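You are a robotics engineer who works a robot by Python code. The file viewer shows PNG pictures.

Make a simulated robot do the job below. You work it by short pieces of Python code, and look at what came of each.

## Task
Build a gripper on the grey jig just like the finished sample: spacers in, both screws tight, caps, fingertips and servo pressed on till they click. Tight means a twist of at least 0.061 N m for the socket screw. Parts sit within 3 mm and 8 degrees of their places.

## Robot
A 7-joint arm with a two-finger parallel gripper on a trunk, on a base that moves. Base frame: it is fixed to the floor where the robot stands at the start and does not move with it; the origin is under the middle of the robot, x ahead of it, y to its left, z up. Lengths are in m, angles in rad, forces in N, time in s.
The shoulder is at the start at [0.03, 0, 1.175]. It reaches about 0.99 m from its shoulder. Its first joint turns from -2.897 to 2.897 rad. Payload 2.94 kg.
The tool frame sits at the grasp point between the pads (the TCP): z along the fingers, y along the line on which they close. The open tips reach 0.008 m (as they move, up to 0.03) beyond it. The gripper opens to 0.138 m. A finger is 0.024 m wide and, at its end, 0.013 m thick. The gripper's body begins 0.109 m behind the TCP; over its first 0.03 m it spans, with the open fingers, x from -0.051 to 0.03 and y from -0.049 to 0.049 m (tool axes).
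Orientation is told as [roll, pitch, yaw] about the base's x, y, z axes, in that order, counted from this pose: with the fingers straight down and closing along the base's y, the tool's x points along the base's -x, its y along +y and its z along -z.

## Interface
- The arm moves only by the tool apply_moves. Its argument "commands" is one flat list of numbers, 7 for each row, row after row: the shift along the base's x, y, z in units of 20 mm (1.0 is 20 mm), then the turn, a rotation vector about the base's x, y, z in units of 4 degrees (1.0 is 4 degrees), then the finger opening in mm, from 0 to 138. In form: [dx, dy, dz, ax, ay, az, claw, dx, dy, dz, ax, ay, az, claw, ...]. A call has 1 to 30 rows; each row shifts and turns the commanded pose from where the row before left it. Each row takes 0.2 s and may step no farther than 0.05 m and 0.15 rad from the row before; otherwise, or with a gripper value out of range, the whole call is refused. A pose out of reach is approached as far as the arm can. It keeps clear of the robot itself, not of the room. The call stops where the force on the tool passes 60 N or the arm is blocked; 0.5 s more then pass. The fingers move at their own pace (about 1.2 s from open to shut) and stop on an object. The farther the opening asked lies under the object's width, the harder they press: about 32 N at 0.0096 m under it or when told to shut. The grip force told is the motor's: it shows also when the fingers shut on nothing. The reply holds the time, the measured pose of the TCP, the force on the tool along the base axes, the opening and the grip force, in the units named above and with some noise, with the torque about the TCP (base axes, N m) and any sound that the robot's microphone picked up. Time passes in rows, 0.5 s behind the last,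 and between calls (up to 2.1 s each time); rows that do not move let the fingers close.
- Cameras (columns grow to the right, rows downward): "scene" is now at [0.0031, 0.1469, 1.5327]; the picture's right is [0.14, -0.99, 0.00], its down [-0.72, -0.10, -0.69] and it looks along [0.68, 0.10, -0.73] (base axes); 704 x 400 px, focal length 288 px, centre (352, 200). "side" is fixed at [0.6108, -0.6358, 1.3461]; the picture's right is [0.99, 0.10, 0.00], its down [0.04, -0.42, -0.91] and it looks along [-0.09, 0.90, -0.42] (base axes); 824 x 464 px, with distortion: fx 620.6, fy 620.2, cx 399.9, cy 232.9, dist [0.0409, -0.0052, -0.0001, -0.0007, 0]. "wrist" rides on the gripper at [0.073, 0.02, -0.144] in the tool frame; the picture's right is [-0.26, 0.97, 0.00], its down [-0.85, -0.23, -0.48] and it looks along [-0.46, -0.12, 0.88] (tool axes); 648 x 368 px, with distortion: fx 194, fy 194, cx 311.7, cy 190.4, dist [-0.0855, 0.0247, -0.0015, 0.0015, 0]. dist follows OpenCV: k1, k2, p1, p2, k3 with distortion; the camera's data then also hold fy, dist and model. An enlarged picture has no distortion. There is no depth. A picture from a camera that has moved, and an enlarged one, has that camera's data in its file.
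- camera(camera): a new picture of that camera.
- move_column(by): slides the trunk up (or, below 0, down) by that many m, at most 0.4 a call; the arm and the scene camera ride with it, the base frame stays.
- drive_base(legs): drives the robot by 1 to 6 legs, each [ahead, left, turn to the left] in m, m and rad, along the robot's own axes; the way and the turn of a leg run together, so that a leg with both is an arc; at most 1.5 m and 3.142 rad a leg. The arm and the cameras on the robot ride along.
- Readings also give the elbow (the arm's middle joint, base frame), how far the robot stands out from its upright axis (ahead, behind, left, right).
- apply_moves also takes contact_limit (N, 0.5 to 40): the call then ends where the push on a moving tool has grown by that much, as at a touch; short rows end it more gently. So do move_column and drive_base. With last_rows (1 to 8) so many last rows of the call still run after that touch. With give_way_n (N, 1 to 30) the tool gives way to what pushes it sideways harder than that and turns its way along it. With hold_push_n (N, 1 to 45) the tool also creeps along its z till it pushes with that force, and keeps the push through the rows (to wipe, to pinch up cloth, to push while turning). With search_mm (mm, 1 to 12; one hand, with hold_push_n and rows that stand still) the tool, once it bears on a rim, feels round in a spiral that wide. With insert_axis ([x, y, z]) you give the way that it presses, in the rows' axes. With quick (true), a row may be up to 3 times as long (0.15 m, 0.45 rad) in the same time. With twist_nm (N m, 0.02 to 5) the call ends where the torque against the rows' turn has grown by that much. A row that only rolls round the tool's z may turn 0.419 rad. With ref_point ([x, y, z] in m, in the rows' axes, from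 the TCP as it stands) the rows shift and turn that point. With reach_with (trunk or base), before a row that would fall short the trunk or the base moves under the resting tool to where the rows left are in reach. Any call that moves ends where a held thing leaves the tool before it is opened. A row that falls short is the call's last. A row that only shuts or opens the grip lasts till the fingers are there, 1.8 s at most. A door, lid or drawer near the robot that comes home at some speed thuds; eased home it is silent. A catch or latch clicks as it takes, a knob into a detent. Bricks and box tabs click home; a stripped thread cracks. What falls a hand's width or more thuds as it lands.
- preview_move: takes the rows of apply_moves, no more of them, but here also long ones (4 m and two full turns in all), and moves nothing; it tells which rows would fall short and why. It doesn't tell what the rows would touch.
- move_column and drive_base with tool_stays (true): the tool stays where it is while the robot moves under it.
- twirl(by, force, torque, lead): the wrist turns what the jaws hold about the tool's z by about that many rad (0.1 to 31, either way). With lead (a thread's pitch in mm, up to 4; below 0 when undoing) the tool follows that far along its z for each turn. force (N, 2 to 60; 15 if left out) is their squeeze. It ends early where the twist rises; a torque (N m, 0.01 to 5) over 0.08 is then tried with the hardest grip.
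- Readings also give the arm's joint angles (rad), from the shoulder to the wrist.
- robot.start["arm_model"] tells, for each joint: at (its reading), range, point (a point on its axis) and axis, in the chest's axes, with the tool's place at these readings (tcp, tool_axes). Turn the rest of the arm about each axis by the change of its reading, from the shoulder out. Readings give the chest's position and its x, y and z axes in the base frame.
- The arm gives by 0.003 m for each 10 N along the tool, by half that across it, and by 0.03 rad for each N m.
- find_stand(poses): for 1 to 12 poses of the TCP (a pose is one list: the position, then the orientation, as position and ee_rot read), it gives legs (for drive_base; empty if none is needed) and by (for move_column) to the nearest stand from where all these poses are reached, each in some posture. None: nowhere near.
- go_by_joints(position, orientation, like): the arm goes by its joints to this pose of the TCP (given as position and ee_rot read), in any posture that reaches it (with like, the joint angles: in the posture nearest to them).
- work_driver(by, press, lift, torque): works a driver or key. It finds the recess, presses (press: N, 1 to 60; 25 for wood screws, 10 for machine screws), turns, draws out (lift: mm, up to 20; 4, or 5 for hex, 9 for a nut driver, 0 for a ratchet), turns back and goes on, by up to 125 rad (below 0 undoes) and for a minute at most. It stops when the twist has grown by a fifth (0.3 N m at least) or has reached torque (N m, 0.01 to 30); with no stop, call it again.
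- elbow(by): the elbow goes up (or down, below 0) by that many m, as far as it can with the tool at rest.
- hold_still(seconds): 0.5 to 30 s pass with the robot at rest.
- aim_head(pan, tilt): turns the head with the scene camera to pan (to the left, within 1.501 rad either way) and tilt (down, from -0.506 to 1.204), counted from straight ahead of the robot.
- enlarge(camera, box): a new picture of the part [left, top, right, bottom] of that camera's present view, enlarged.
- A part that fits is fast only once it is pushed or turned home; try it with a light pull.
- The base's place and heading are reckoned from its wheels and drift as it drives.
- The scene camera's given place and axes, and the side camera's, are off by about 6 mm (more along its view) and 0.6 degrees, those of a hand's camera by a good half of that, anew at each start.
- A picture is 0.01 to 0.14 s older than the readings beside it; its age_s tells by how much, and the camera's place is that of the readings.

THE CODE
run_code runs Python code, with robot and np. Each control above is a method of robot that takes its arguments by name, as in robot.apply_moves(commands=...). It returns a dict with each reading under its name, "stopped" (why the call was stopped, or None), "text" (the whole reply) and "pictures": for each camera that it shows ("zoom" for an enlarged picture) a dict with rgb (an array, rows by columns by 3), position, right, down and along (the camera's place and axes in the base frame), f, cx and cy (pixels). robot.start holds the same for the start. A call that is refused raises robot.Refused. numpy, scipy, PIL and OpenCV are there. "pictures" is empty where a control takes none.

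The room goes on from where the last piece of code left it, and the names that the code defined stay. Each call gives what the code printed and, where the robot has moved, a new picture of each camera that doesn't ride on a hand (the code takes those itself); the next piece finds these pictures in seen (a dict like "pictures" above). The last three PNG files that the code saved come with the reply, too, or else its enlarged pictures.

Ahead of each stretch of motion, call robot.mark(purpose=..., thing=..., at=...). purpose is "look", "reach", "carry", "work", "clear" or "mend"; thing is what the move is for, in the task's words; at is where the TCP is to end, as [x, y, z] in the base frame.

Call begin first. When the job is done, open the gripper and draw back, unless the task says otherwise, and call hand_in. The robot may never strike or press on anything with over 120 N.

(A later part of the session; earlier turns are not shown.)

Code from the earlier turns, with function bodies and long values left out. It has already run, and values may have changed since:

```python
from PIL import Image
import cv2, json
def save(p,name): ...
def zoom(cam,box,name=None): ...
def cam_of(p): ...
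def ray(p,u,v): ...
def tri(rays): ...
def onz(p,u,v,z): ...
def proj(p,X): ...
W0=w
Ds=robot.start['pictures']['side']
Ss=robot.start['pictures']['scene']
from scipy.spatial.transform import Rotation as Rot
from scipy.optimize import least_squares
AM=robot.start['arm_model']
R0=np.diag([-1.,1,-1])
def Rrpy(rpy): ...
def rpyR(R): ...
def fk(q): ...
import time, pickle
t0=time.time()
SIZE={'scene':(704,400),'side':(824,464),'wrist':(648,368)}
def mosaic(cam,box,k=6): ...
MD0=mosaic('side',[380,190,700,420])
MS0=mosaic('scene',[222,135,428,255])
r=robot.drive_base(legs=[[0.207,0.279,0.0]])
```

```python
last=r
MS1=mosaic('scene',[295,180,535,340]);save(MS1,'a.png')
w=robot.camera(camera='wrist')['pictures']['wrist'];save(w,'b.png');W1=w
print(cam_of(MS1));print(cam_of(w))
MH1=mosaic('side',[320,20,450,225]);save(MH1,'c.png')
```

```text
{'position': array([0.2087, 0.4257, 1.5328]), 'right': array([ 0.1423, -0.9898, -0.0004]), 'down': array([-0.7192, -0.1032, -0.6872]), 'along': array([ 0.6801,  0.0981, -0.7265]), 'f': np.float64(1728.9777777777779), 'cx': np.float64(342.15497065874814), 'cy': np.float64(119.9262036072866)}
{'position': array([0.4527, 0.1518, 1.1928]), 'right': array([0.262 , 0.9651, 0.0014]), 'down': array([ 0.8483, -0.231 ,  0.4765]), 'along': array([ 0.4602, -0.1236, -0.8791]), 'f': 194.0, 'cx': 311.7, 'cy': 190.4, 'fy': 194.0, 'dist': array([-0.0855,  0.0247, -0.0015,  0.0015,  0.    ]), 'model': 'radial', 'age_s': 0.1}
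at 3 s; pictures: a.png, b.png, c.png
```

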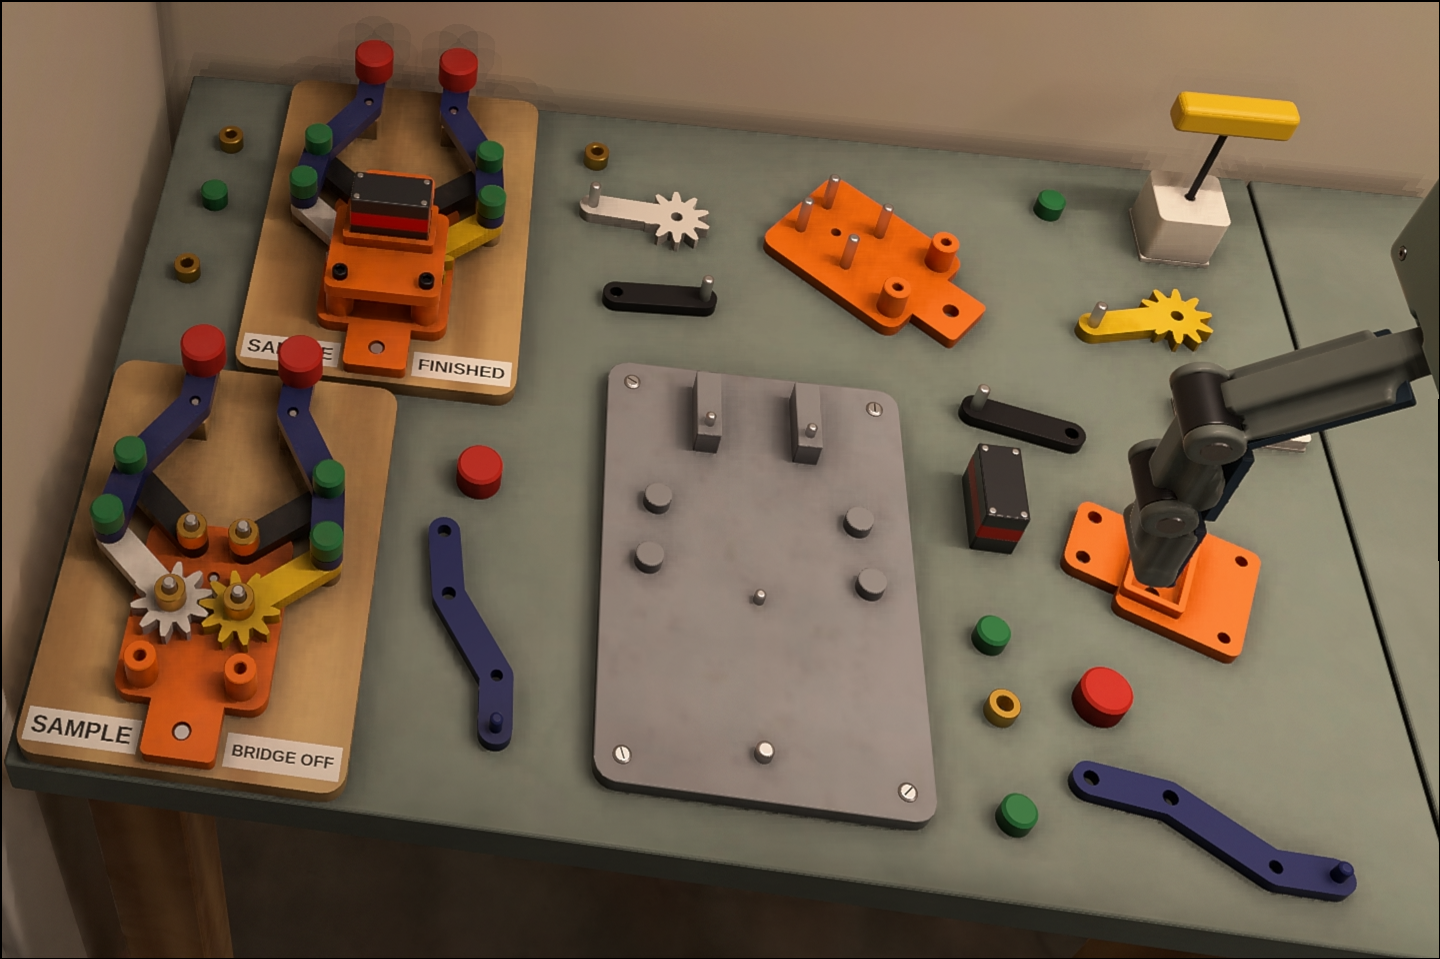

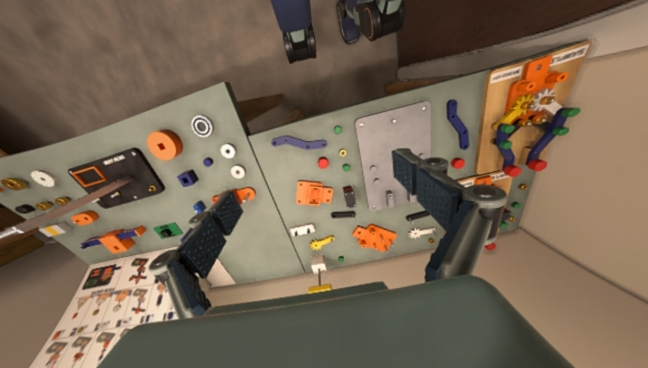

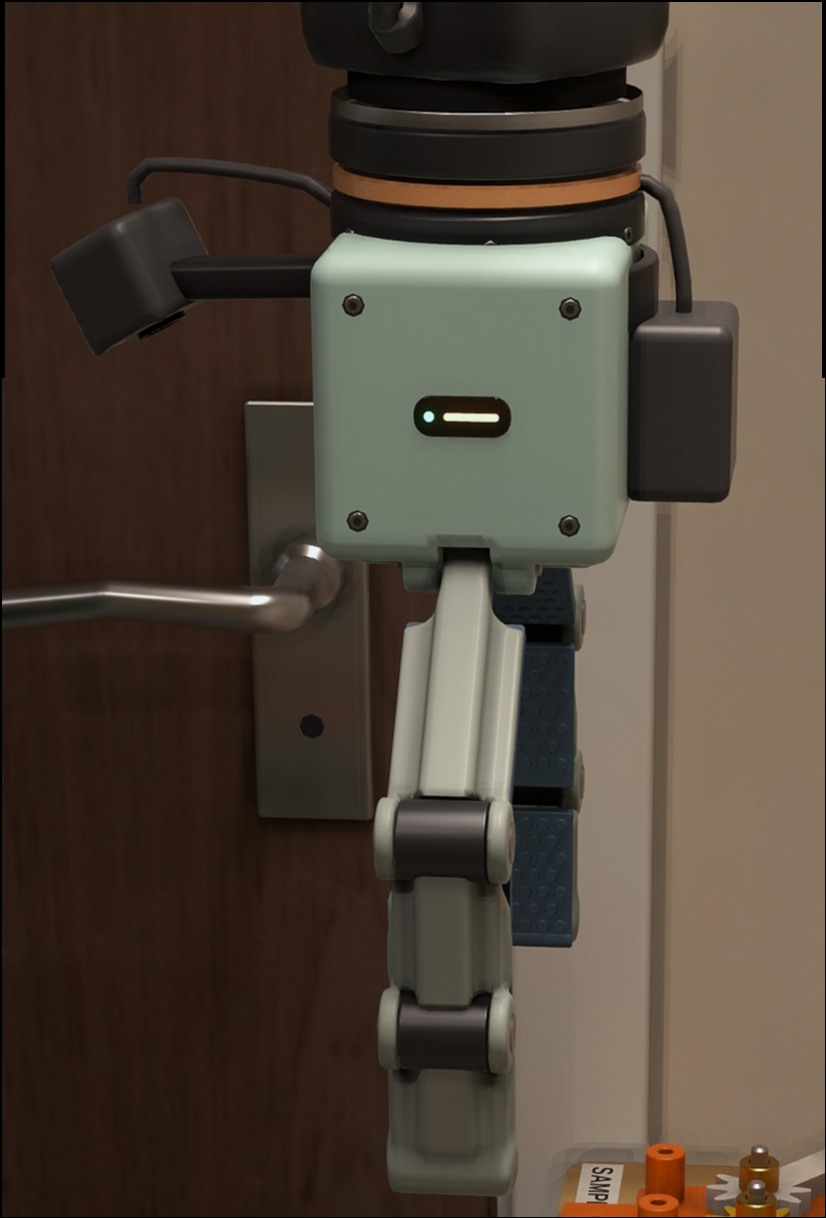

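```python
MW1=mosaic('wrist',[265,85,545,295]);save(MW1,'a.png');print(cam_of(MW1),MW1['rgb'].shape)
```

```text
{'position': array([0.4527, 0.1518, 1.1928]), 'right': array([0.262 , 0.9651, 0.0014]), 'down': array([ 0.8483, -0.231 ,  0.4765]), 'along': array([ 0.4602, -0.1236, -0.8791]), 'f': np.float64(1086.0916666666667), 'cx': np.float64(273.4196377395666), 'cy': np.float64(635.3495685936152)} (1272, 1675, 3)
at 3 s; pictures: a.png
```

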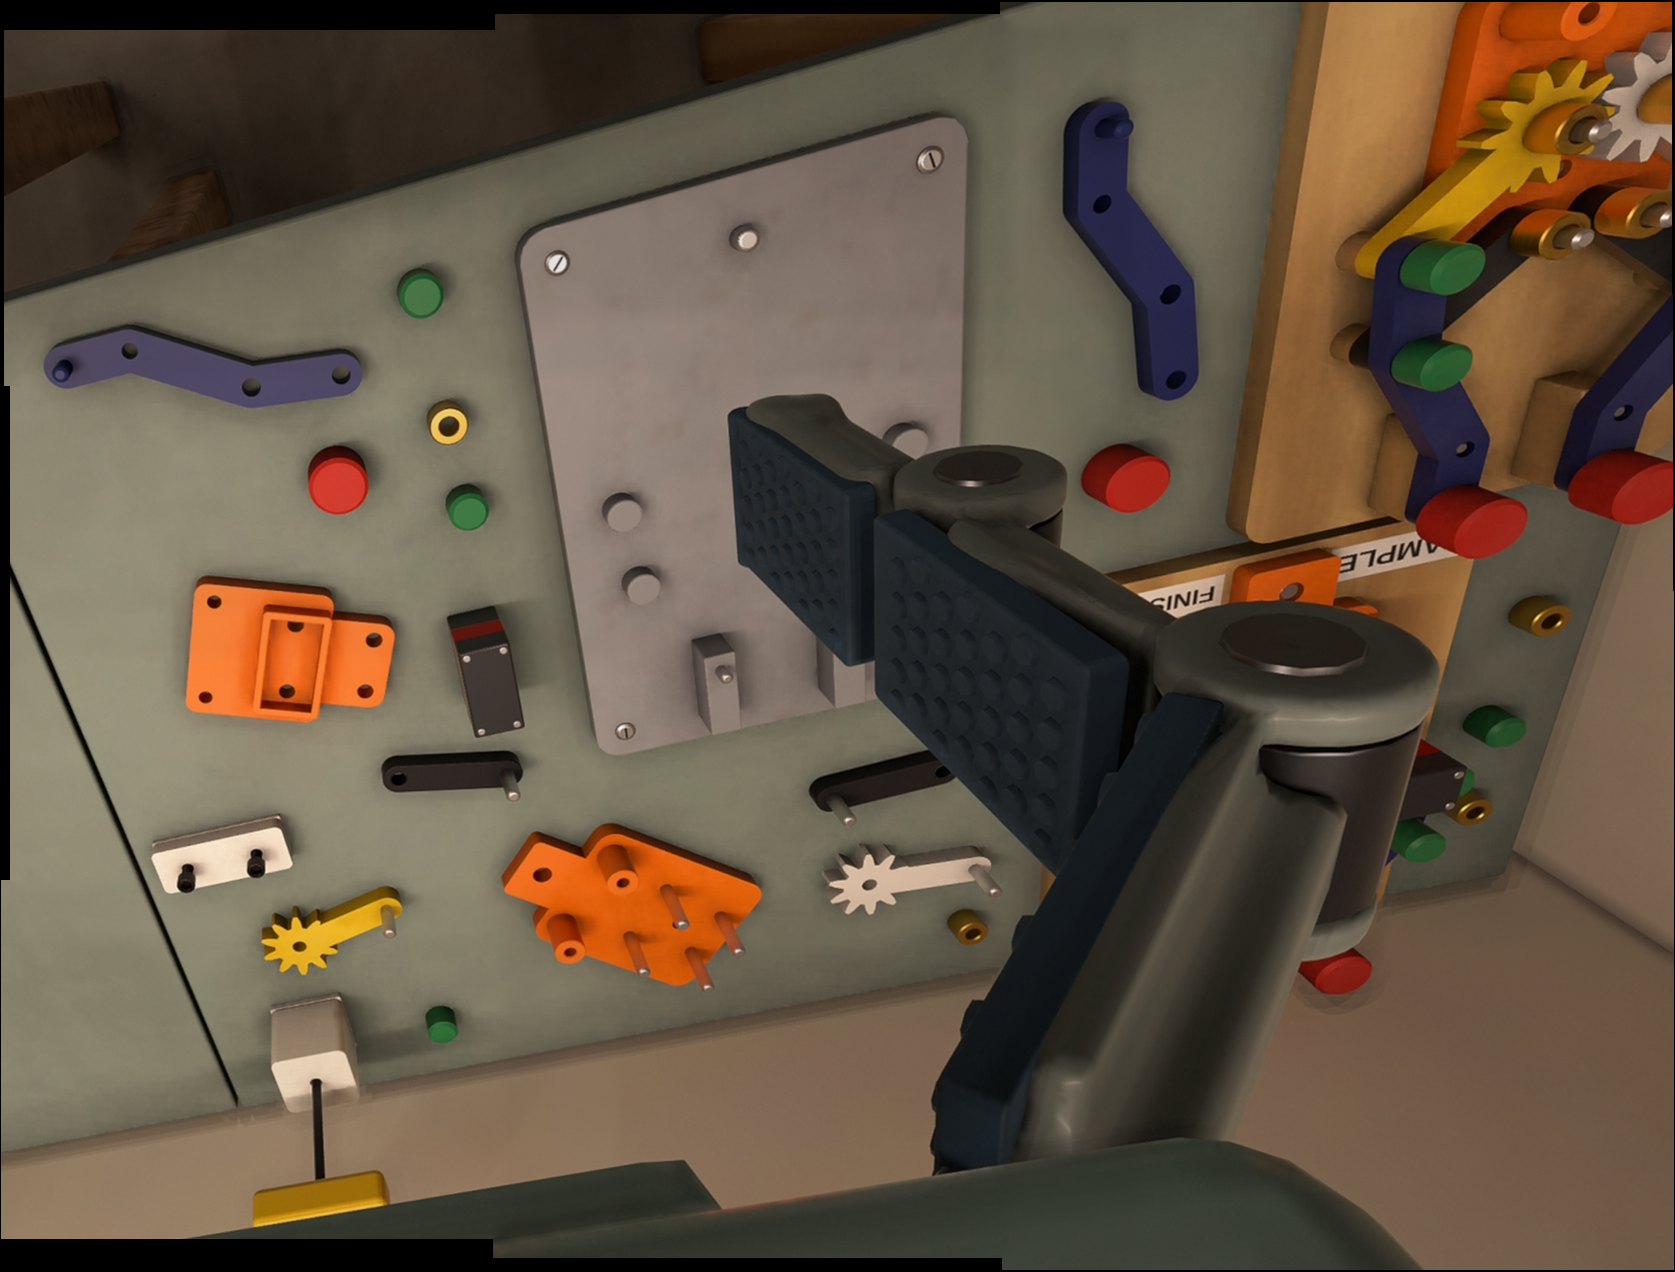

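```python
F={
'jigNL':[(232,490),(539,566),(622,753),(930,159)],
'jigNR':[(201,699),(765,592),(908,792),(557,263)],
'jigFL':[(882,518),(614,313),(632,381),None],
'jigFR':[(922,735),(811,331),(874,409),(625,731)],
'jp1':[(245,573),(653,561),(765,749),(747,240)],
'jp2':[(500,585),(678,457),(760,594),None],
'jpR':[(805,592),(744,336),(812,427),(726,676)],
'jpL':[(793,509),(662,327),(711,415),None],
'postLN':[(545,502),(594,429),(650,554),None],
'postLF':[(654,514),(611,389),(658,495),None],
'postRN':[(548,681),(772,448),(872,581),(624,514)],
'postRF':[(665,679),(774,406),(859,519),(643,587)],
'fR1':[(248,877),(918,584),(1091,777),(341,375)],
'fR2':[(223,950),(979,597),(1170,797),(251,387)],
'fR3':[(112,1037),(1050,643),(1276,866),(130,351)],
'fRp':[(99,1068),(1099,639),(1346,869),(62,371)],
'fL1':[(555,384),(432,416),(444,530),(1176,379)],
'fL2':[(456,387),(425,459),(449,592),(1171,294)],
'fL3':[(338,417),(451,515),(496,675),(1102,204)],
'fLp':[(262,389),(440,539),(496,718),(1125,127)],
'br1':[(677,929),(956,435),(1083,557),(374,639)],
'br2':[(770,955),(975,408),(1094,517),(365,691)],
'brs1':[(544,1062),(1056,490),(1224,637),(214,601)],
'brs2':[(723,1115),(1087,438),(1241,561),(205,697)],
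'bH':[(1214,851),(897,263),(950,310),(542,874)],
'bh':[(1354,741),None,(836,232),None],
'bpostA':[(1192,725),(847,240),(897,286),(623,882)],
'bpostB':[(1347,790),(897,208),(946,242),(570,951)],
'bP1':[(1279,668),(817,202),(853,238),(682,923)],
'bP2':[(1388,712),(852,182),(888,208),(644,969)],
'bP3':[(1351,630),(786,178),(808,202),(739,949)],
'bP4':[(1434,661),(813,162),(835,179),(708,987)],
'yH':[(1361,1145),(1087,267),(1177,316),(299,946)],
'yP':[(1280,967),(1016,255),(1102,305),(390,933)],
'wH':[(1290,581),(683,196),(676,216),(870,884)],
'wP':[(1277,459),(614,169),(595,186),(996,891)],
'kRH':[(962,956),(973,350),(1072,433),(398,778)],
'kRP':[(987,800),(899,313),(985,388),(514,796)],
'kLH':[(1077,520),(618,248),(616,291),None],
'kLP':[(1113,550),(690,237),(709,280),(850,820)],
'spN':[(364,804),(861,534),(1003,704),(449,426)],
'spF':[(1403,507),(628,149),(597,151),(971,932)],
'spL1':[None,(260,229),(187,263),(1549,620)],
'spL2':[None,(317,136),(231,134),(1478,811)],
'capN1':[(182,790),(852,604),(1018,810),(420,295)],
'capN2':[(496,803),(866,484),(993,630),(468,511)],
'capF':[(1620,1007),(1004,184),(1051,200),(442,1031)],
'capL':[None,(295,176),(214,190),(1502,730)],
'redR':[(398,882),(944,521),(1106,690),(338,486)],
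'redL':[(666,389),(471,368),(480,464),(1138,484)],
'scr1':[(1097,1093),(1095,320),None,(256,868)],
'scr2':[(1118,1185),(1150,326),None,(186,883)],
'keyhole':[(1662,1083),(1107,172),(1191,197),(316,1083)],
'sv1':[(692,745),(877,393),(992,511),(503,650)],
'sv2':[(692,775),(902,395),(1024,514),(466,658)],
'sv3':[(826,752),(882,351),(986,450),(517,724)],
'sv4':[(830,782),(908,352),(1016,453),(481,732)],
's1H':[(216,212),(180,547),(182,731),None],
's2H':[(842,308),(402,285),(376,347),None],
's1fR3':[(673,214),(313,324),(293,412),(1465,448)],
's1fL3':[(668,157),(234,316),(195,401),(1623,411)],
's1postR':[(278,193),(227,496),(240,668),(1589,13)],
's1postL':[(285,142),(147,487),(140,655),None],
's1pinRN':[(377,173),(236,442),(238,587),(1601,131)],
's1pinRF':[(471,173),(252,398),(243,524),(1584,238)],
's1pinLN':[(380,138),(181,435),(168,579),None],
's1pinLF':[(472,145),(210,394),(191,517),None],
's1capRN':[(464,211),(316,403),(327,535),(1458,268)],
's1capRF':[(561,210),(328,360),(329,471),(1448,364)],
's1capLN':[(468,94),(139,386),(106,508),None],
's1capLF':[(558,101),(168,345),(129,449),None],
's1redR':[(748,178),(322,277),(300,352),(1490,524)],
's1redL':[(740,123),(243,269),(203,341),None],
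's2fR3':[(1351,314),(501,110),(453,111),None],
's2fL3':[(1321,250),(431,104),(369,102),None],
's2scrR':[(928,252),(440,224),(427,278),None],
's2scrL':[(915,197),(369,217),(340,269),None],
's2sv1':[(1018,170),(443,162),(428,202),None],
's2sv2':[(1063,171),(446,147),(429,181),None],
's2sv3':[(1004,130),(383,156),(357,196),None],
}
def adj(p,x):
    R=Rot.from_rotvec(x[3:6]).as_matrix();q=dict(p)
    q['position']=p['position']+x[:3]
    M=np.stack([p['right'],p['down'],p['along']],1);U,_,Vt=np.linalg.svd(M);M=R@U@Vt
    q['right'],q['down'],q['along']=M.T
    return q
V=[MD0,MS0,MS1,MW1];names=list(F)
X0=np.array([tri([ray(V[i],*uv) for i,uv in enumerate(F[n]) if uv])[0] for n in names])
groups=[['fR1','fR2','fR3','fL1','fL2','fL3','bH','bh','yH','wH','kRH','kLH'],['jigNL','jigNR','jigFL','jigFR'],['spN','spF','spL1','spL2'],['s1H','s2H'],['capN1','capN2','capF','capL']]
sig=[(0.006,0.0105),(0.007,0.011),(0.006,0.0105),(0.0035,0.006)]
def res(x,pr=False):
    cs=[adj(V[i],x[6*i:6*i+6]) for i in range(4)];X=x[24:].reshape(-1,3);r=[]
    for i in range(4):
        idx=[j for j,n in enumerate(names) if F[n][i]]
        e=proj(cs[i],X[idx])-0.5-np.array([F[names[j]][i] for j in idx])
        if pr:
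            print(i,'rms',np.sqrt((e**2).mean()),[(names[j],np.round(ee,1).tolist()) for j,ee in zip(idx,e) if np.abs(ee).max()>2])
        r.append(e.ravel()/0.8)
        r.append(x[6*i:6*i+3]/sig[i][0]);r.append(x[6*i+3:6*i+6]/sig[i][1])
    r.append((x[6:9]-x[12:15])/0.004);r.append((x[9:12]-x[15:18])/np.array([0.001,0.001,0.006]))
    for g in groups:
        z=X[[names.index(n) for n in g],2];r.append((z-z.mean())/0.0003)
    return np.concatenate(r)
sol=least_squares(res,np.r_[np.zeros(24),X0.ravel()],loss='soft_l1',f_scale=2)
res(sol.x,True);print(sol.x[:24].reshape(4,6))
PT={n:X for n,X in zip(names,sol.x[24:].reshape(-1,3))}
for n in names: print(n,np.round(PT[n]*1000,1))
```

```text
0 rms 0.43060087616927983 [('s1capRF', [-0.1, -2.0])]
1 rms 0.5815506540402152 []
2 rms 0.5870499622105154 [('sv3', [-1.1, -2.2])]
3 rms 0.7005274039831907 [('capN1', [2.3, 0.1]), ('s1redR', [-0.4, 2.9])]
[[-0.0034  0.0015  0.     -0.0034  0.0035  0.0033]
 [ 0.0004 -0.003   0.0038 -0.0013 -0.0008  0.0009]
 [ 0.0025 -0.0027  0.0027 -0.002  -0.0012  0.0001]
 [ 0.0002  0.0011 -0.0019 -0.0027  0.0029  0.0012]]
jigNL [537.5 347.5 811.8]
jigNR [538.1 227.5 811.8]
jigFL [731.2 348.6 811.7]
jigFR [732.1 228.6 811.6]
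jp1 [545.7 287.6 817.4]
jp2 [618.5 288.3 817.2]
jpR [701.6 264.5 833.1]
jpL [701.5 312.4 833.1]
postLN [631.3 338.3 817.7]
postLF [663.4 335.2 817.1]
postRN [632.1 237.7 817.1]
postRF [663.8 241.4 817.3]
fR1 [556.8 149.  808.8]
fR2 [552.8 117.1 808.7]
fR3 [529.4  79.5 808.8]
fRp [528.6  56.  817.5]
fL1 [635.1 434.  808.9]
fL2 [603.4 428.7 809. ]
fL3 [566.8 403.7 808.9]
fLp [542.4 402.2 818.5]
br1 [664.1 137.  808.6]
br2 [686.6 128.2 808.6]
brs1 [631.3  79.9 808.8]
brs2 [672.3  63.9 808.9]
bH [802.  184.2 808.9]
bh [847.8 240.9 808.9]
bpostA [799.3 215.9 826.8]
bpostB [833.5 188.1 826.8]
bP1 [824.6 237.6 832.3]
bP2 [848.8 218.4 831.9]
bP3 [847.5 260.5 831.6]
bP4 [866.2 245.3 832.2]
yH [815.7  67.  809. ]
yP [803.7 111.9 824.9]
wH [846.5 327.4 808.9]
wP [848.8 373.3 824.5]
kRH [733.2 132.1 808.8]
kRP [742.6 177.6 824.9]
kLH [789.9 358.4 808.9]
kLP [792.2 312.4 824.4]
spN [584.5 182.5 810.4]
spF [887.2 372.2 810.6]
spL1 [774.9 586.3 810.4]
spL2 [870.4 581.4 810.8]
capN1 [536.8 182.  811.8]
capN2 [618.6 183.5 811.9]
capF [886.2 122.2 811.7]
capL [826.8 581.1 811.3]
redR [594.6 139.1 816.3]
redL [669.5 420.1 815.7]
scr1 [755.   62.9 822. ]
scr2 [755.2  30.8 821.9]
keyhole [875.1  59.  837.1]
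sv1 [668.  184.  832.6]
sv2 [667.7 169.8 832.8]
sv3 [701.9 183.7 832.7]
sv4 [701.9 169.5 832.9]
s1H [517.3 535.  819. ]
s2H [728.4 478.4 819. ]
s1fR3 [673.3 512.1 835.2]
s1fL3 [673.  559.8 835.3]
s1postR [540.6 513.3 836.9]
s1postL [539.9 557.  837.3]
s1pinRN [573.7 519.8 842.7]
s1pinRF [605.3 523.3 842.7]
s1pinLN [573.5 551.1 842.7]
s1pinLF [605.3 547.2 842.8]
s1capRN [603.5 485.1 846. ]
s1capRF [635.3 489.  846.2]
s1capLN [602.9 586.  845.8]
s1capLF [634.8 582.4 845.9]
s1redR [697.3 512.4 849.5]
s1redL [697.3 560.  849.6]
s2fR3 [884.8 455.5 834.8]
s2fL3 [884.2 502.9 835.3]
s2scrR [751.5 456.3 850.4]
s2scrL [751.4 500.5 850.1]
s2sv1 [777.2 459.2 878.5]
s2sv2 [791.4 460.5 878.2]
s2sv3 [777.1 495.4 877.2]
at 3 s; pictures: none, as the robot has not moved
```

```python
CD0,CS0,CS1,CW1=[adj(V[i],sol.x[6*i:6*i+6]) for i in range(4)]
def ortho(p,z,c,half=(0.04,0.04),s=10000,yaw=0,grid=0.01):
    # image up = +u, image left = +v ; c centre (x,y)
    h,w=int(2*half[0]*s),int(2*half[1]*s)
    vv,uu=np.meshgrid(half[1]-(np.arange(w)+.5)/s,half[0]-(np.arange(h)+.5)/s)
    X=np.stack([c[0]+uu*np.cos(yaw)-vv*np.sin(yaw),c[1]+uu*np.sin(yaw)+vv*np.cos(yaw),np.full(uu.shape,z)],-1).reshape(-1,3)
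    uv=(proj(p,X)-0.5).reshape(h,w,2).astype(np.float32)
    im=cv2.remap(p['rgb'],uv[...,0],uv[...,1],cv2.INTER_CUBIC)
    if grid:
        for u in np.arange(-np.floor(half[0]/grid),np.floor(half[0]/grid)+1)*grid:
            for v in np.arange(-np.floor(half[1]/grid),np.floor(half[1]/grid)+1)*grid:
                x,y=int(round((half[1]-v)*s-.5)),int(round((half[0]-u)*s-.5))
                L=8 if (u==0 and v==0) else 2
                cv2.line(im,(x-L,y),(x+L,y),(0,255,255),1);cv2.line(im,(x,y-L),(x,y+L),(0,255,255),1)
    return im
def show(ims,name,cols=None,gamma=1.0):
    if cols is None: cols=len(ims)
    h=max(i.shape[0] for i in ims);w=max(i.shape[1] for i in ims)
    rows=int(np.ceil(len(ims)/cols));out=np.zeros((rows*(h+4),cols*(w+4),3),np.uint8)
    for k,i in enumerate(ims): out[(k//cols)*(h+4):(k//cols)*(h+4)+i.shape[0],(k%cols)*(w+4):(k%cols)*(w+4)+i.shape[1]]=i
    if gamma!=1: out=(255*(out/255.)**gamma).astype(np.uint8)
    Image.fromarray(out).save(name)
def ang(a,b): d=PT[b]-PT[a];return np.arctan2(d[1],d[0])
def along(n,a,u,v=0): return PT[n][:2]+np.array([u*np.cos(a)-v*np.sin(a),u*np.sin(a)+v*np.cos(a)])
a=ang('bH','bh')
show([ortho(c,0.8088,along('bH',a,0.04),(0.06,0.04),6000,a) for c in (CD0,CS1,CW1)],'a.png',gamma=0.8)
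ims=[]
for h,p in (('yH','yP'),('wH','wP')):
    a=ang(h,p);ims+=[ortho(c,0.8088,along(h,a,0.02),(0.045,0.025),8000,a) for c in (CD0,CS1)]
show(ims,'b.png',gamma=0.8)
a=ang('s1H','s1pinRN')*0+0.008
show([ortho(CS1,z,along('s1H',a,0.08),(0.065,0.065),6000,a) for z in (0.827,0.835)],'c.png',gamma=0.7)
```

```text
at 3 s; pictures: a.png, b.png, c.png
```

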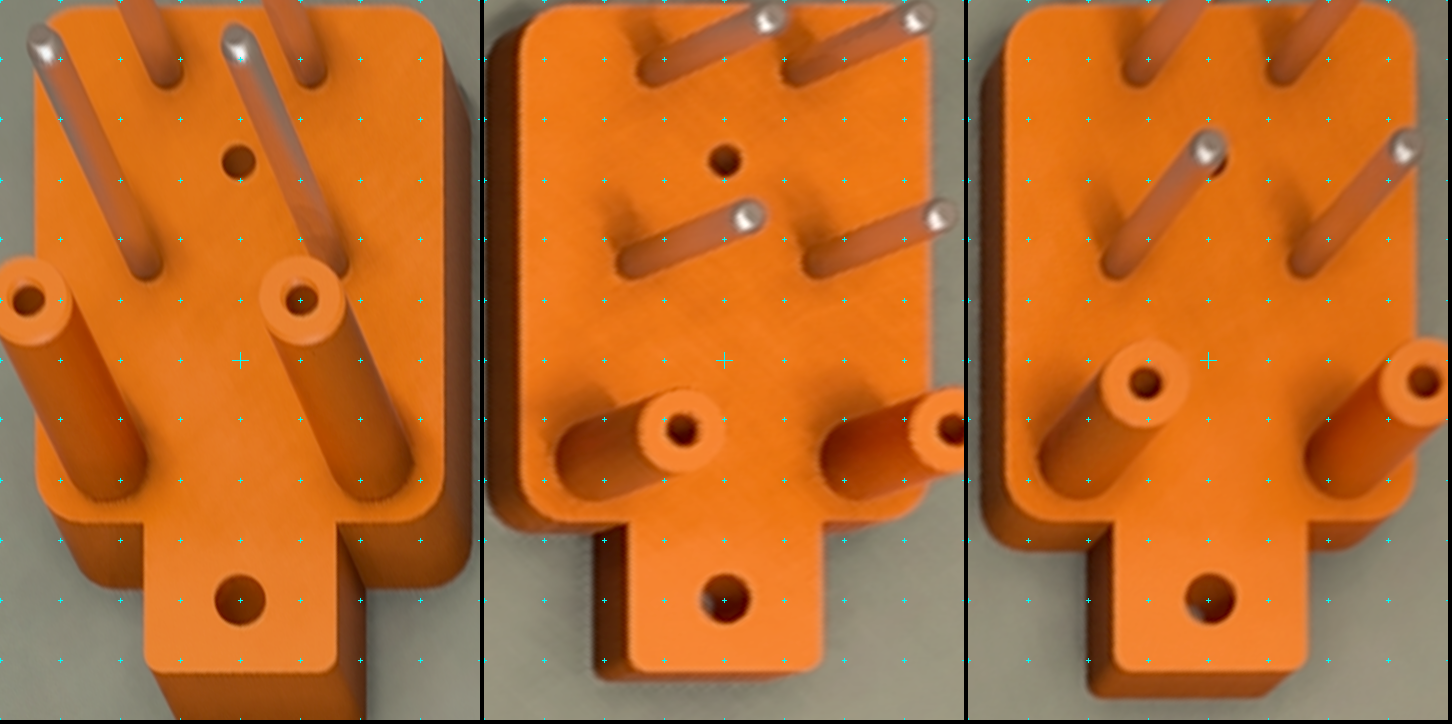

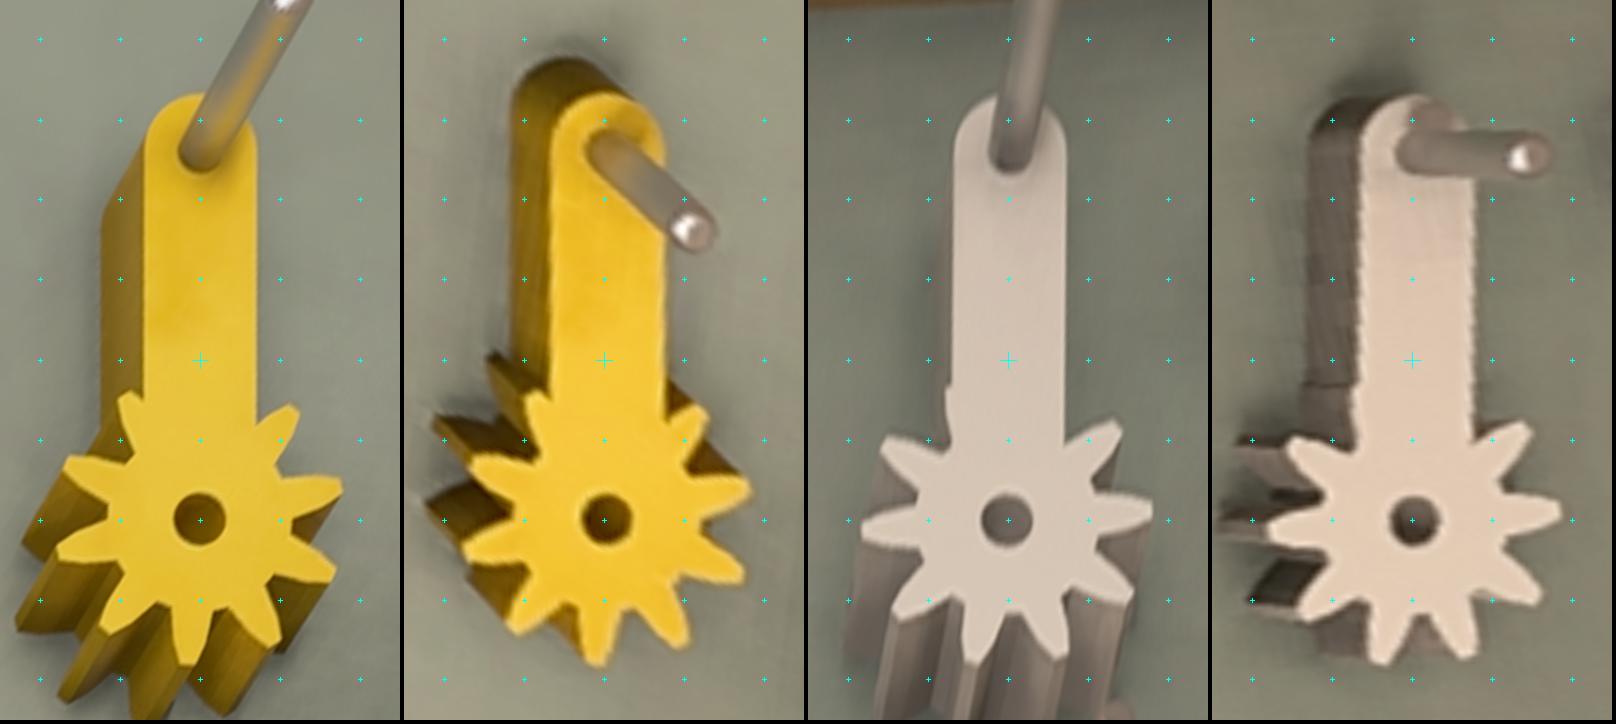

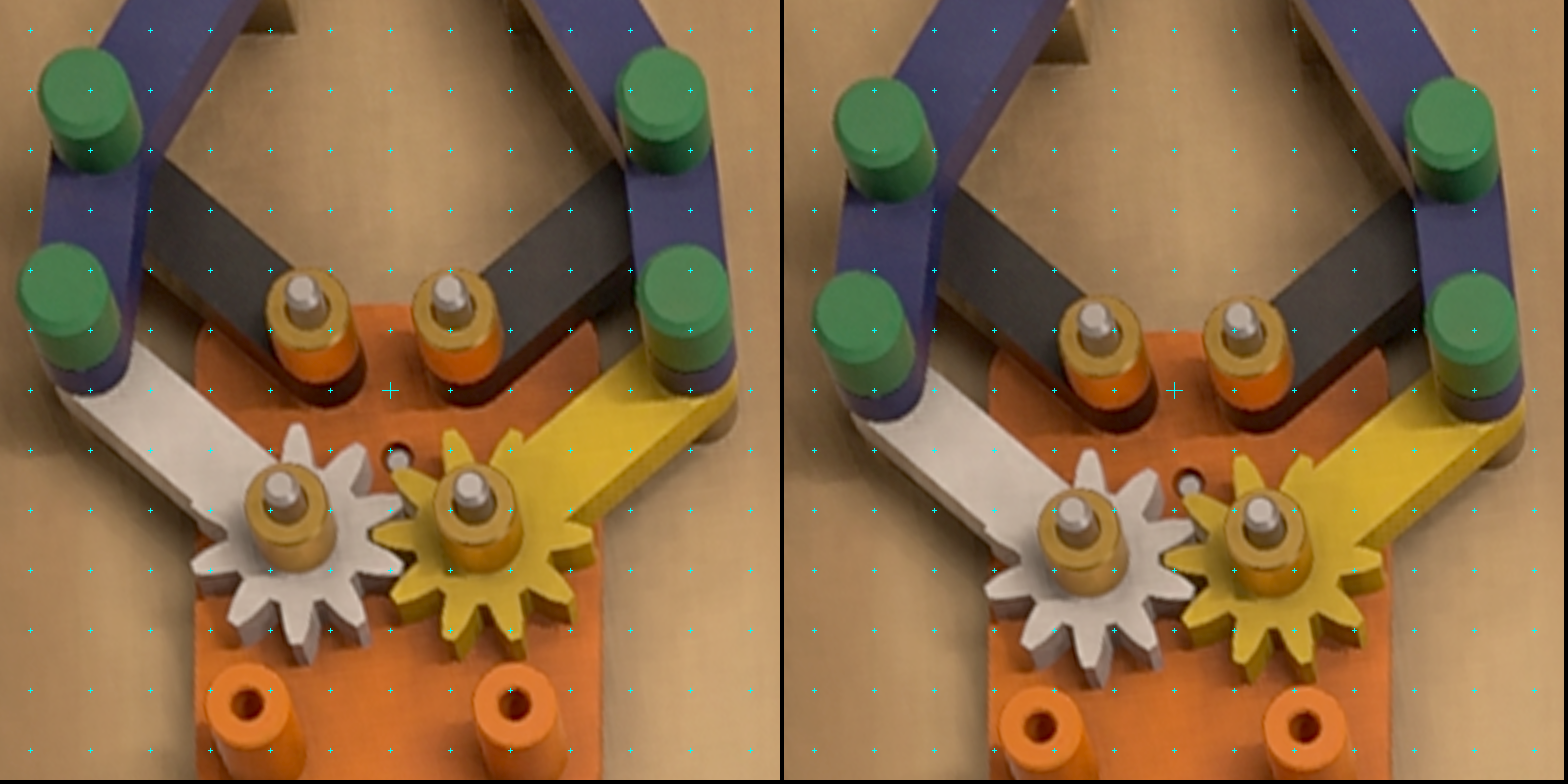

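```python
ims=[]
for h,p in (('fR1','fR2'),('fL1','fL2')):
    a=ang(h,p)+(-0.109 if h=='fR1' else 0.109)*-1
    ims+=[ortho(c,0.8088,along(h,a,0.047,0.012*(-1 if h=='fR1' else 1)),(0.06,0.028),7000,a) for c in (CD0,CW1)]
show(ims,'a.png',gamma=0.6)
m=(PT['brs1']+PT['brs2'])/2;PT['brm']=m;PT['brf']=(PT['br1']+PT['br2'])/2;a=ang('brm','brf');print(a)
show([ortho(c,z,along('brm',a,0.033),(0.05,0.04),7000,a) for c,z in ((CD0,0.8088),(CW1,0.8088),(CD0,0.8148))],'b.png',gamma=0.8)
show([ortho(c,0.811,along('jp1',0.008,0.09),(0.115,0.075),5000,0.008) for c in (CD0,CS1)],'c.png',gamma=0.8)
```

```text
1.2003700004249296
at 3 s; pictures: a.png, b.png, c.png
```

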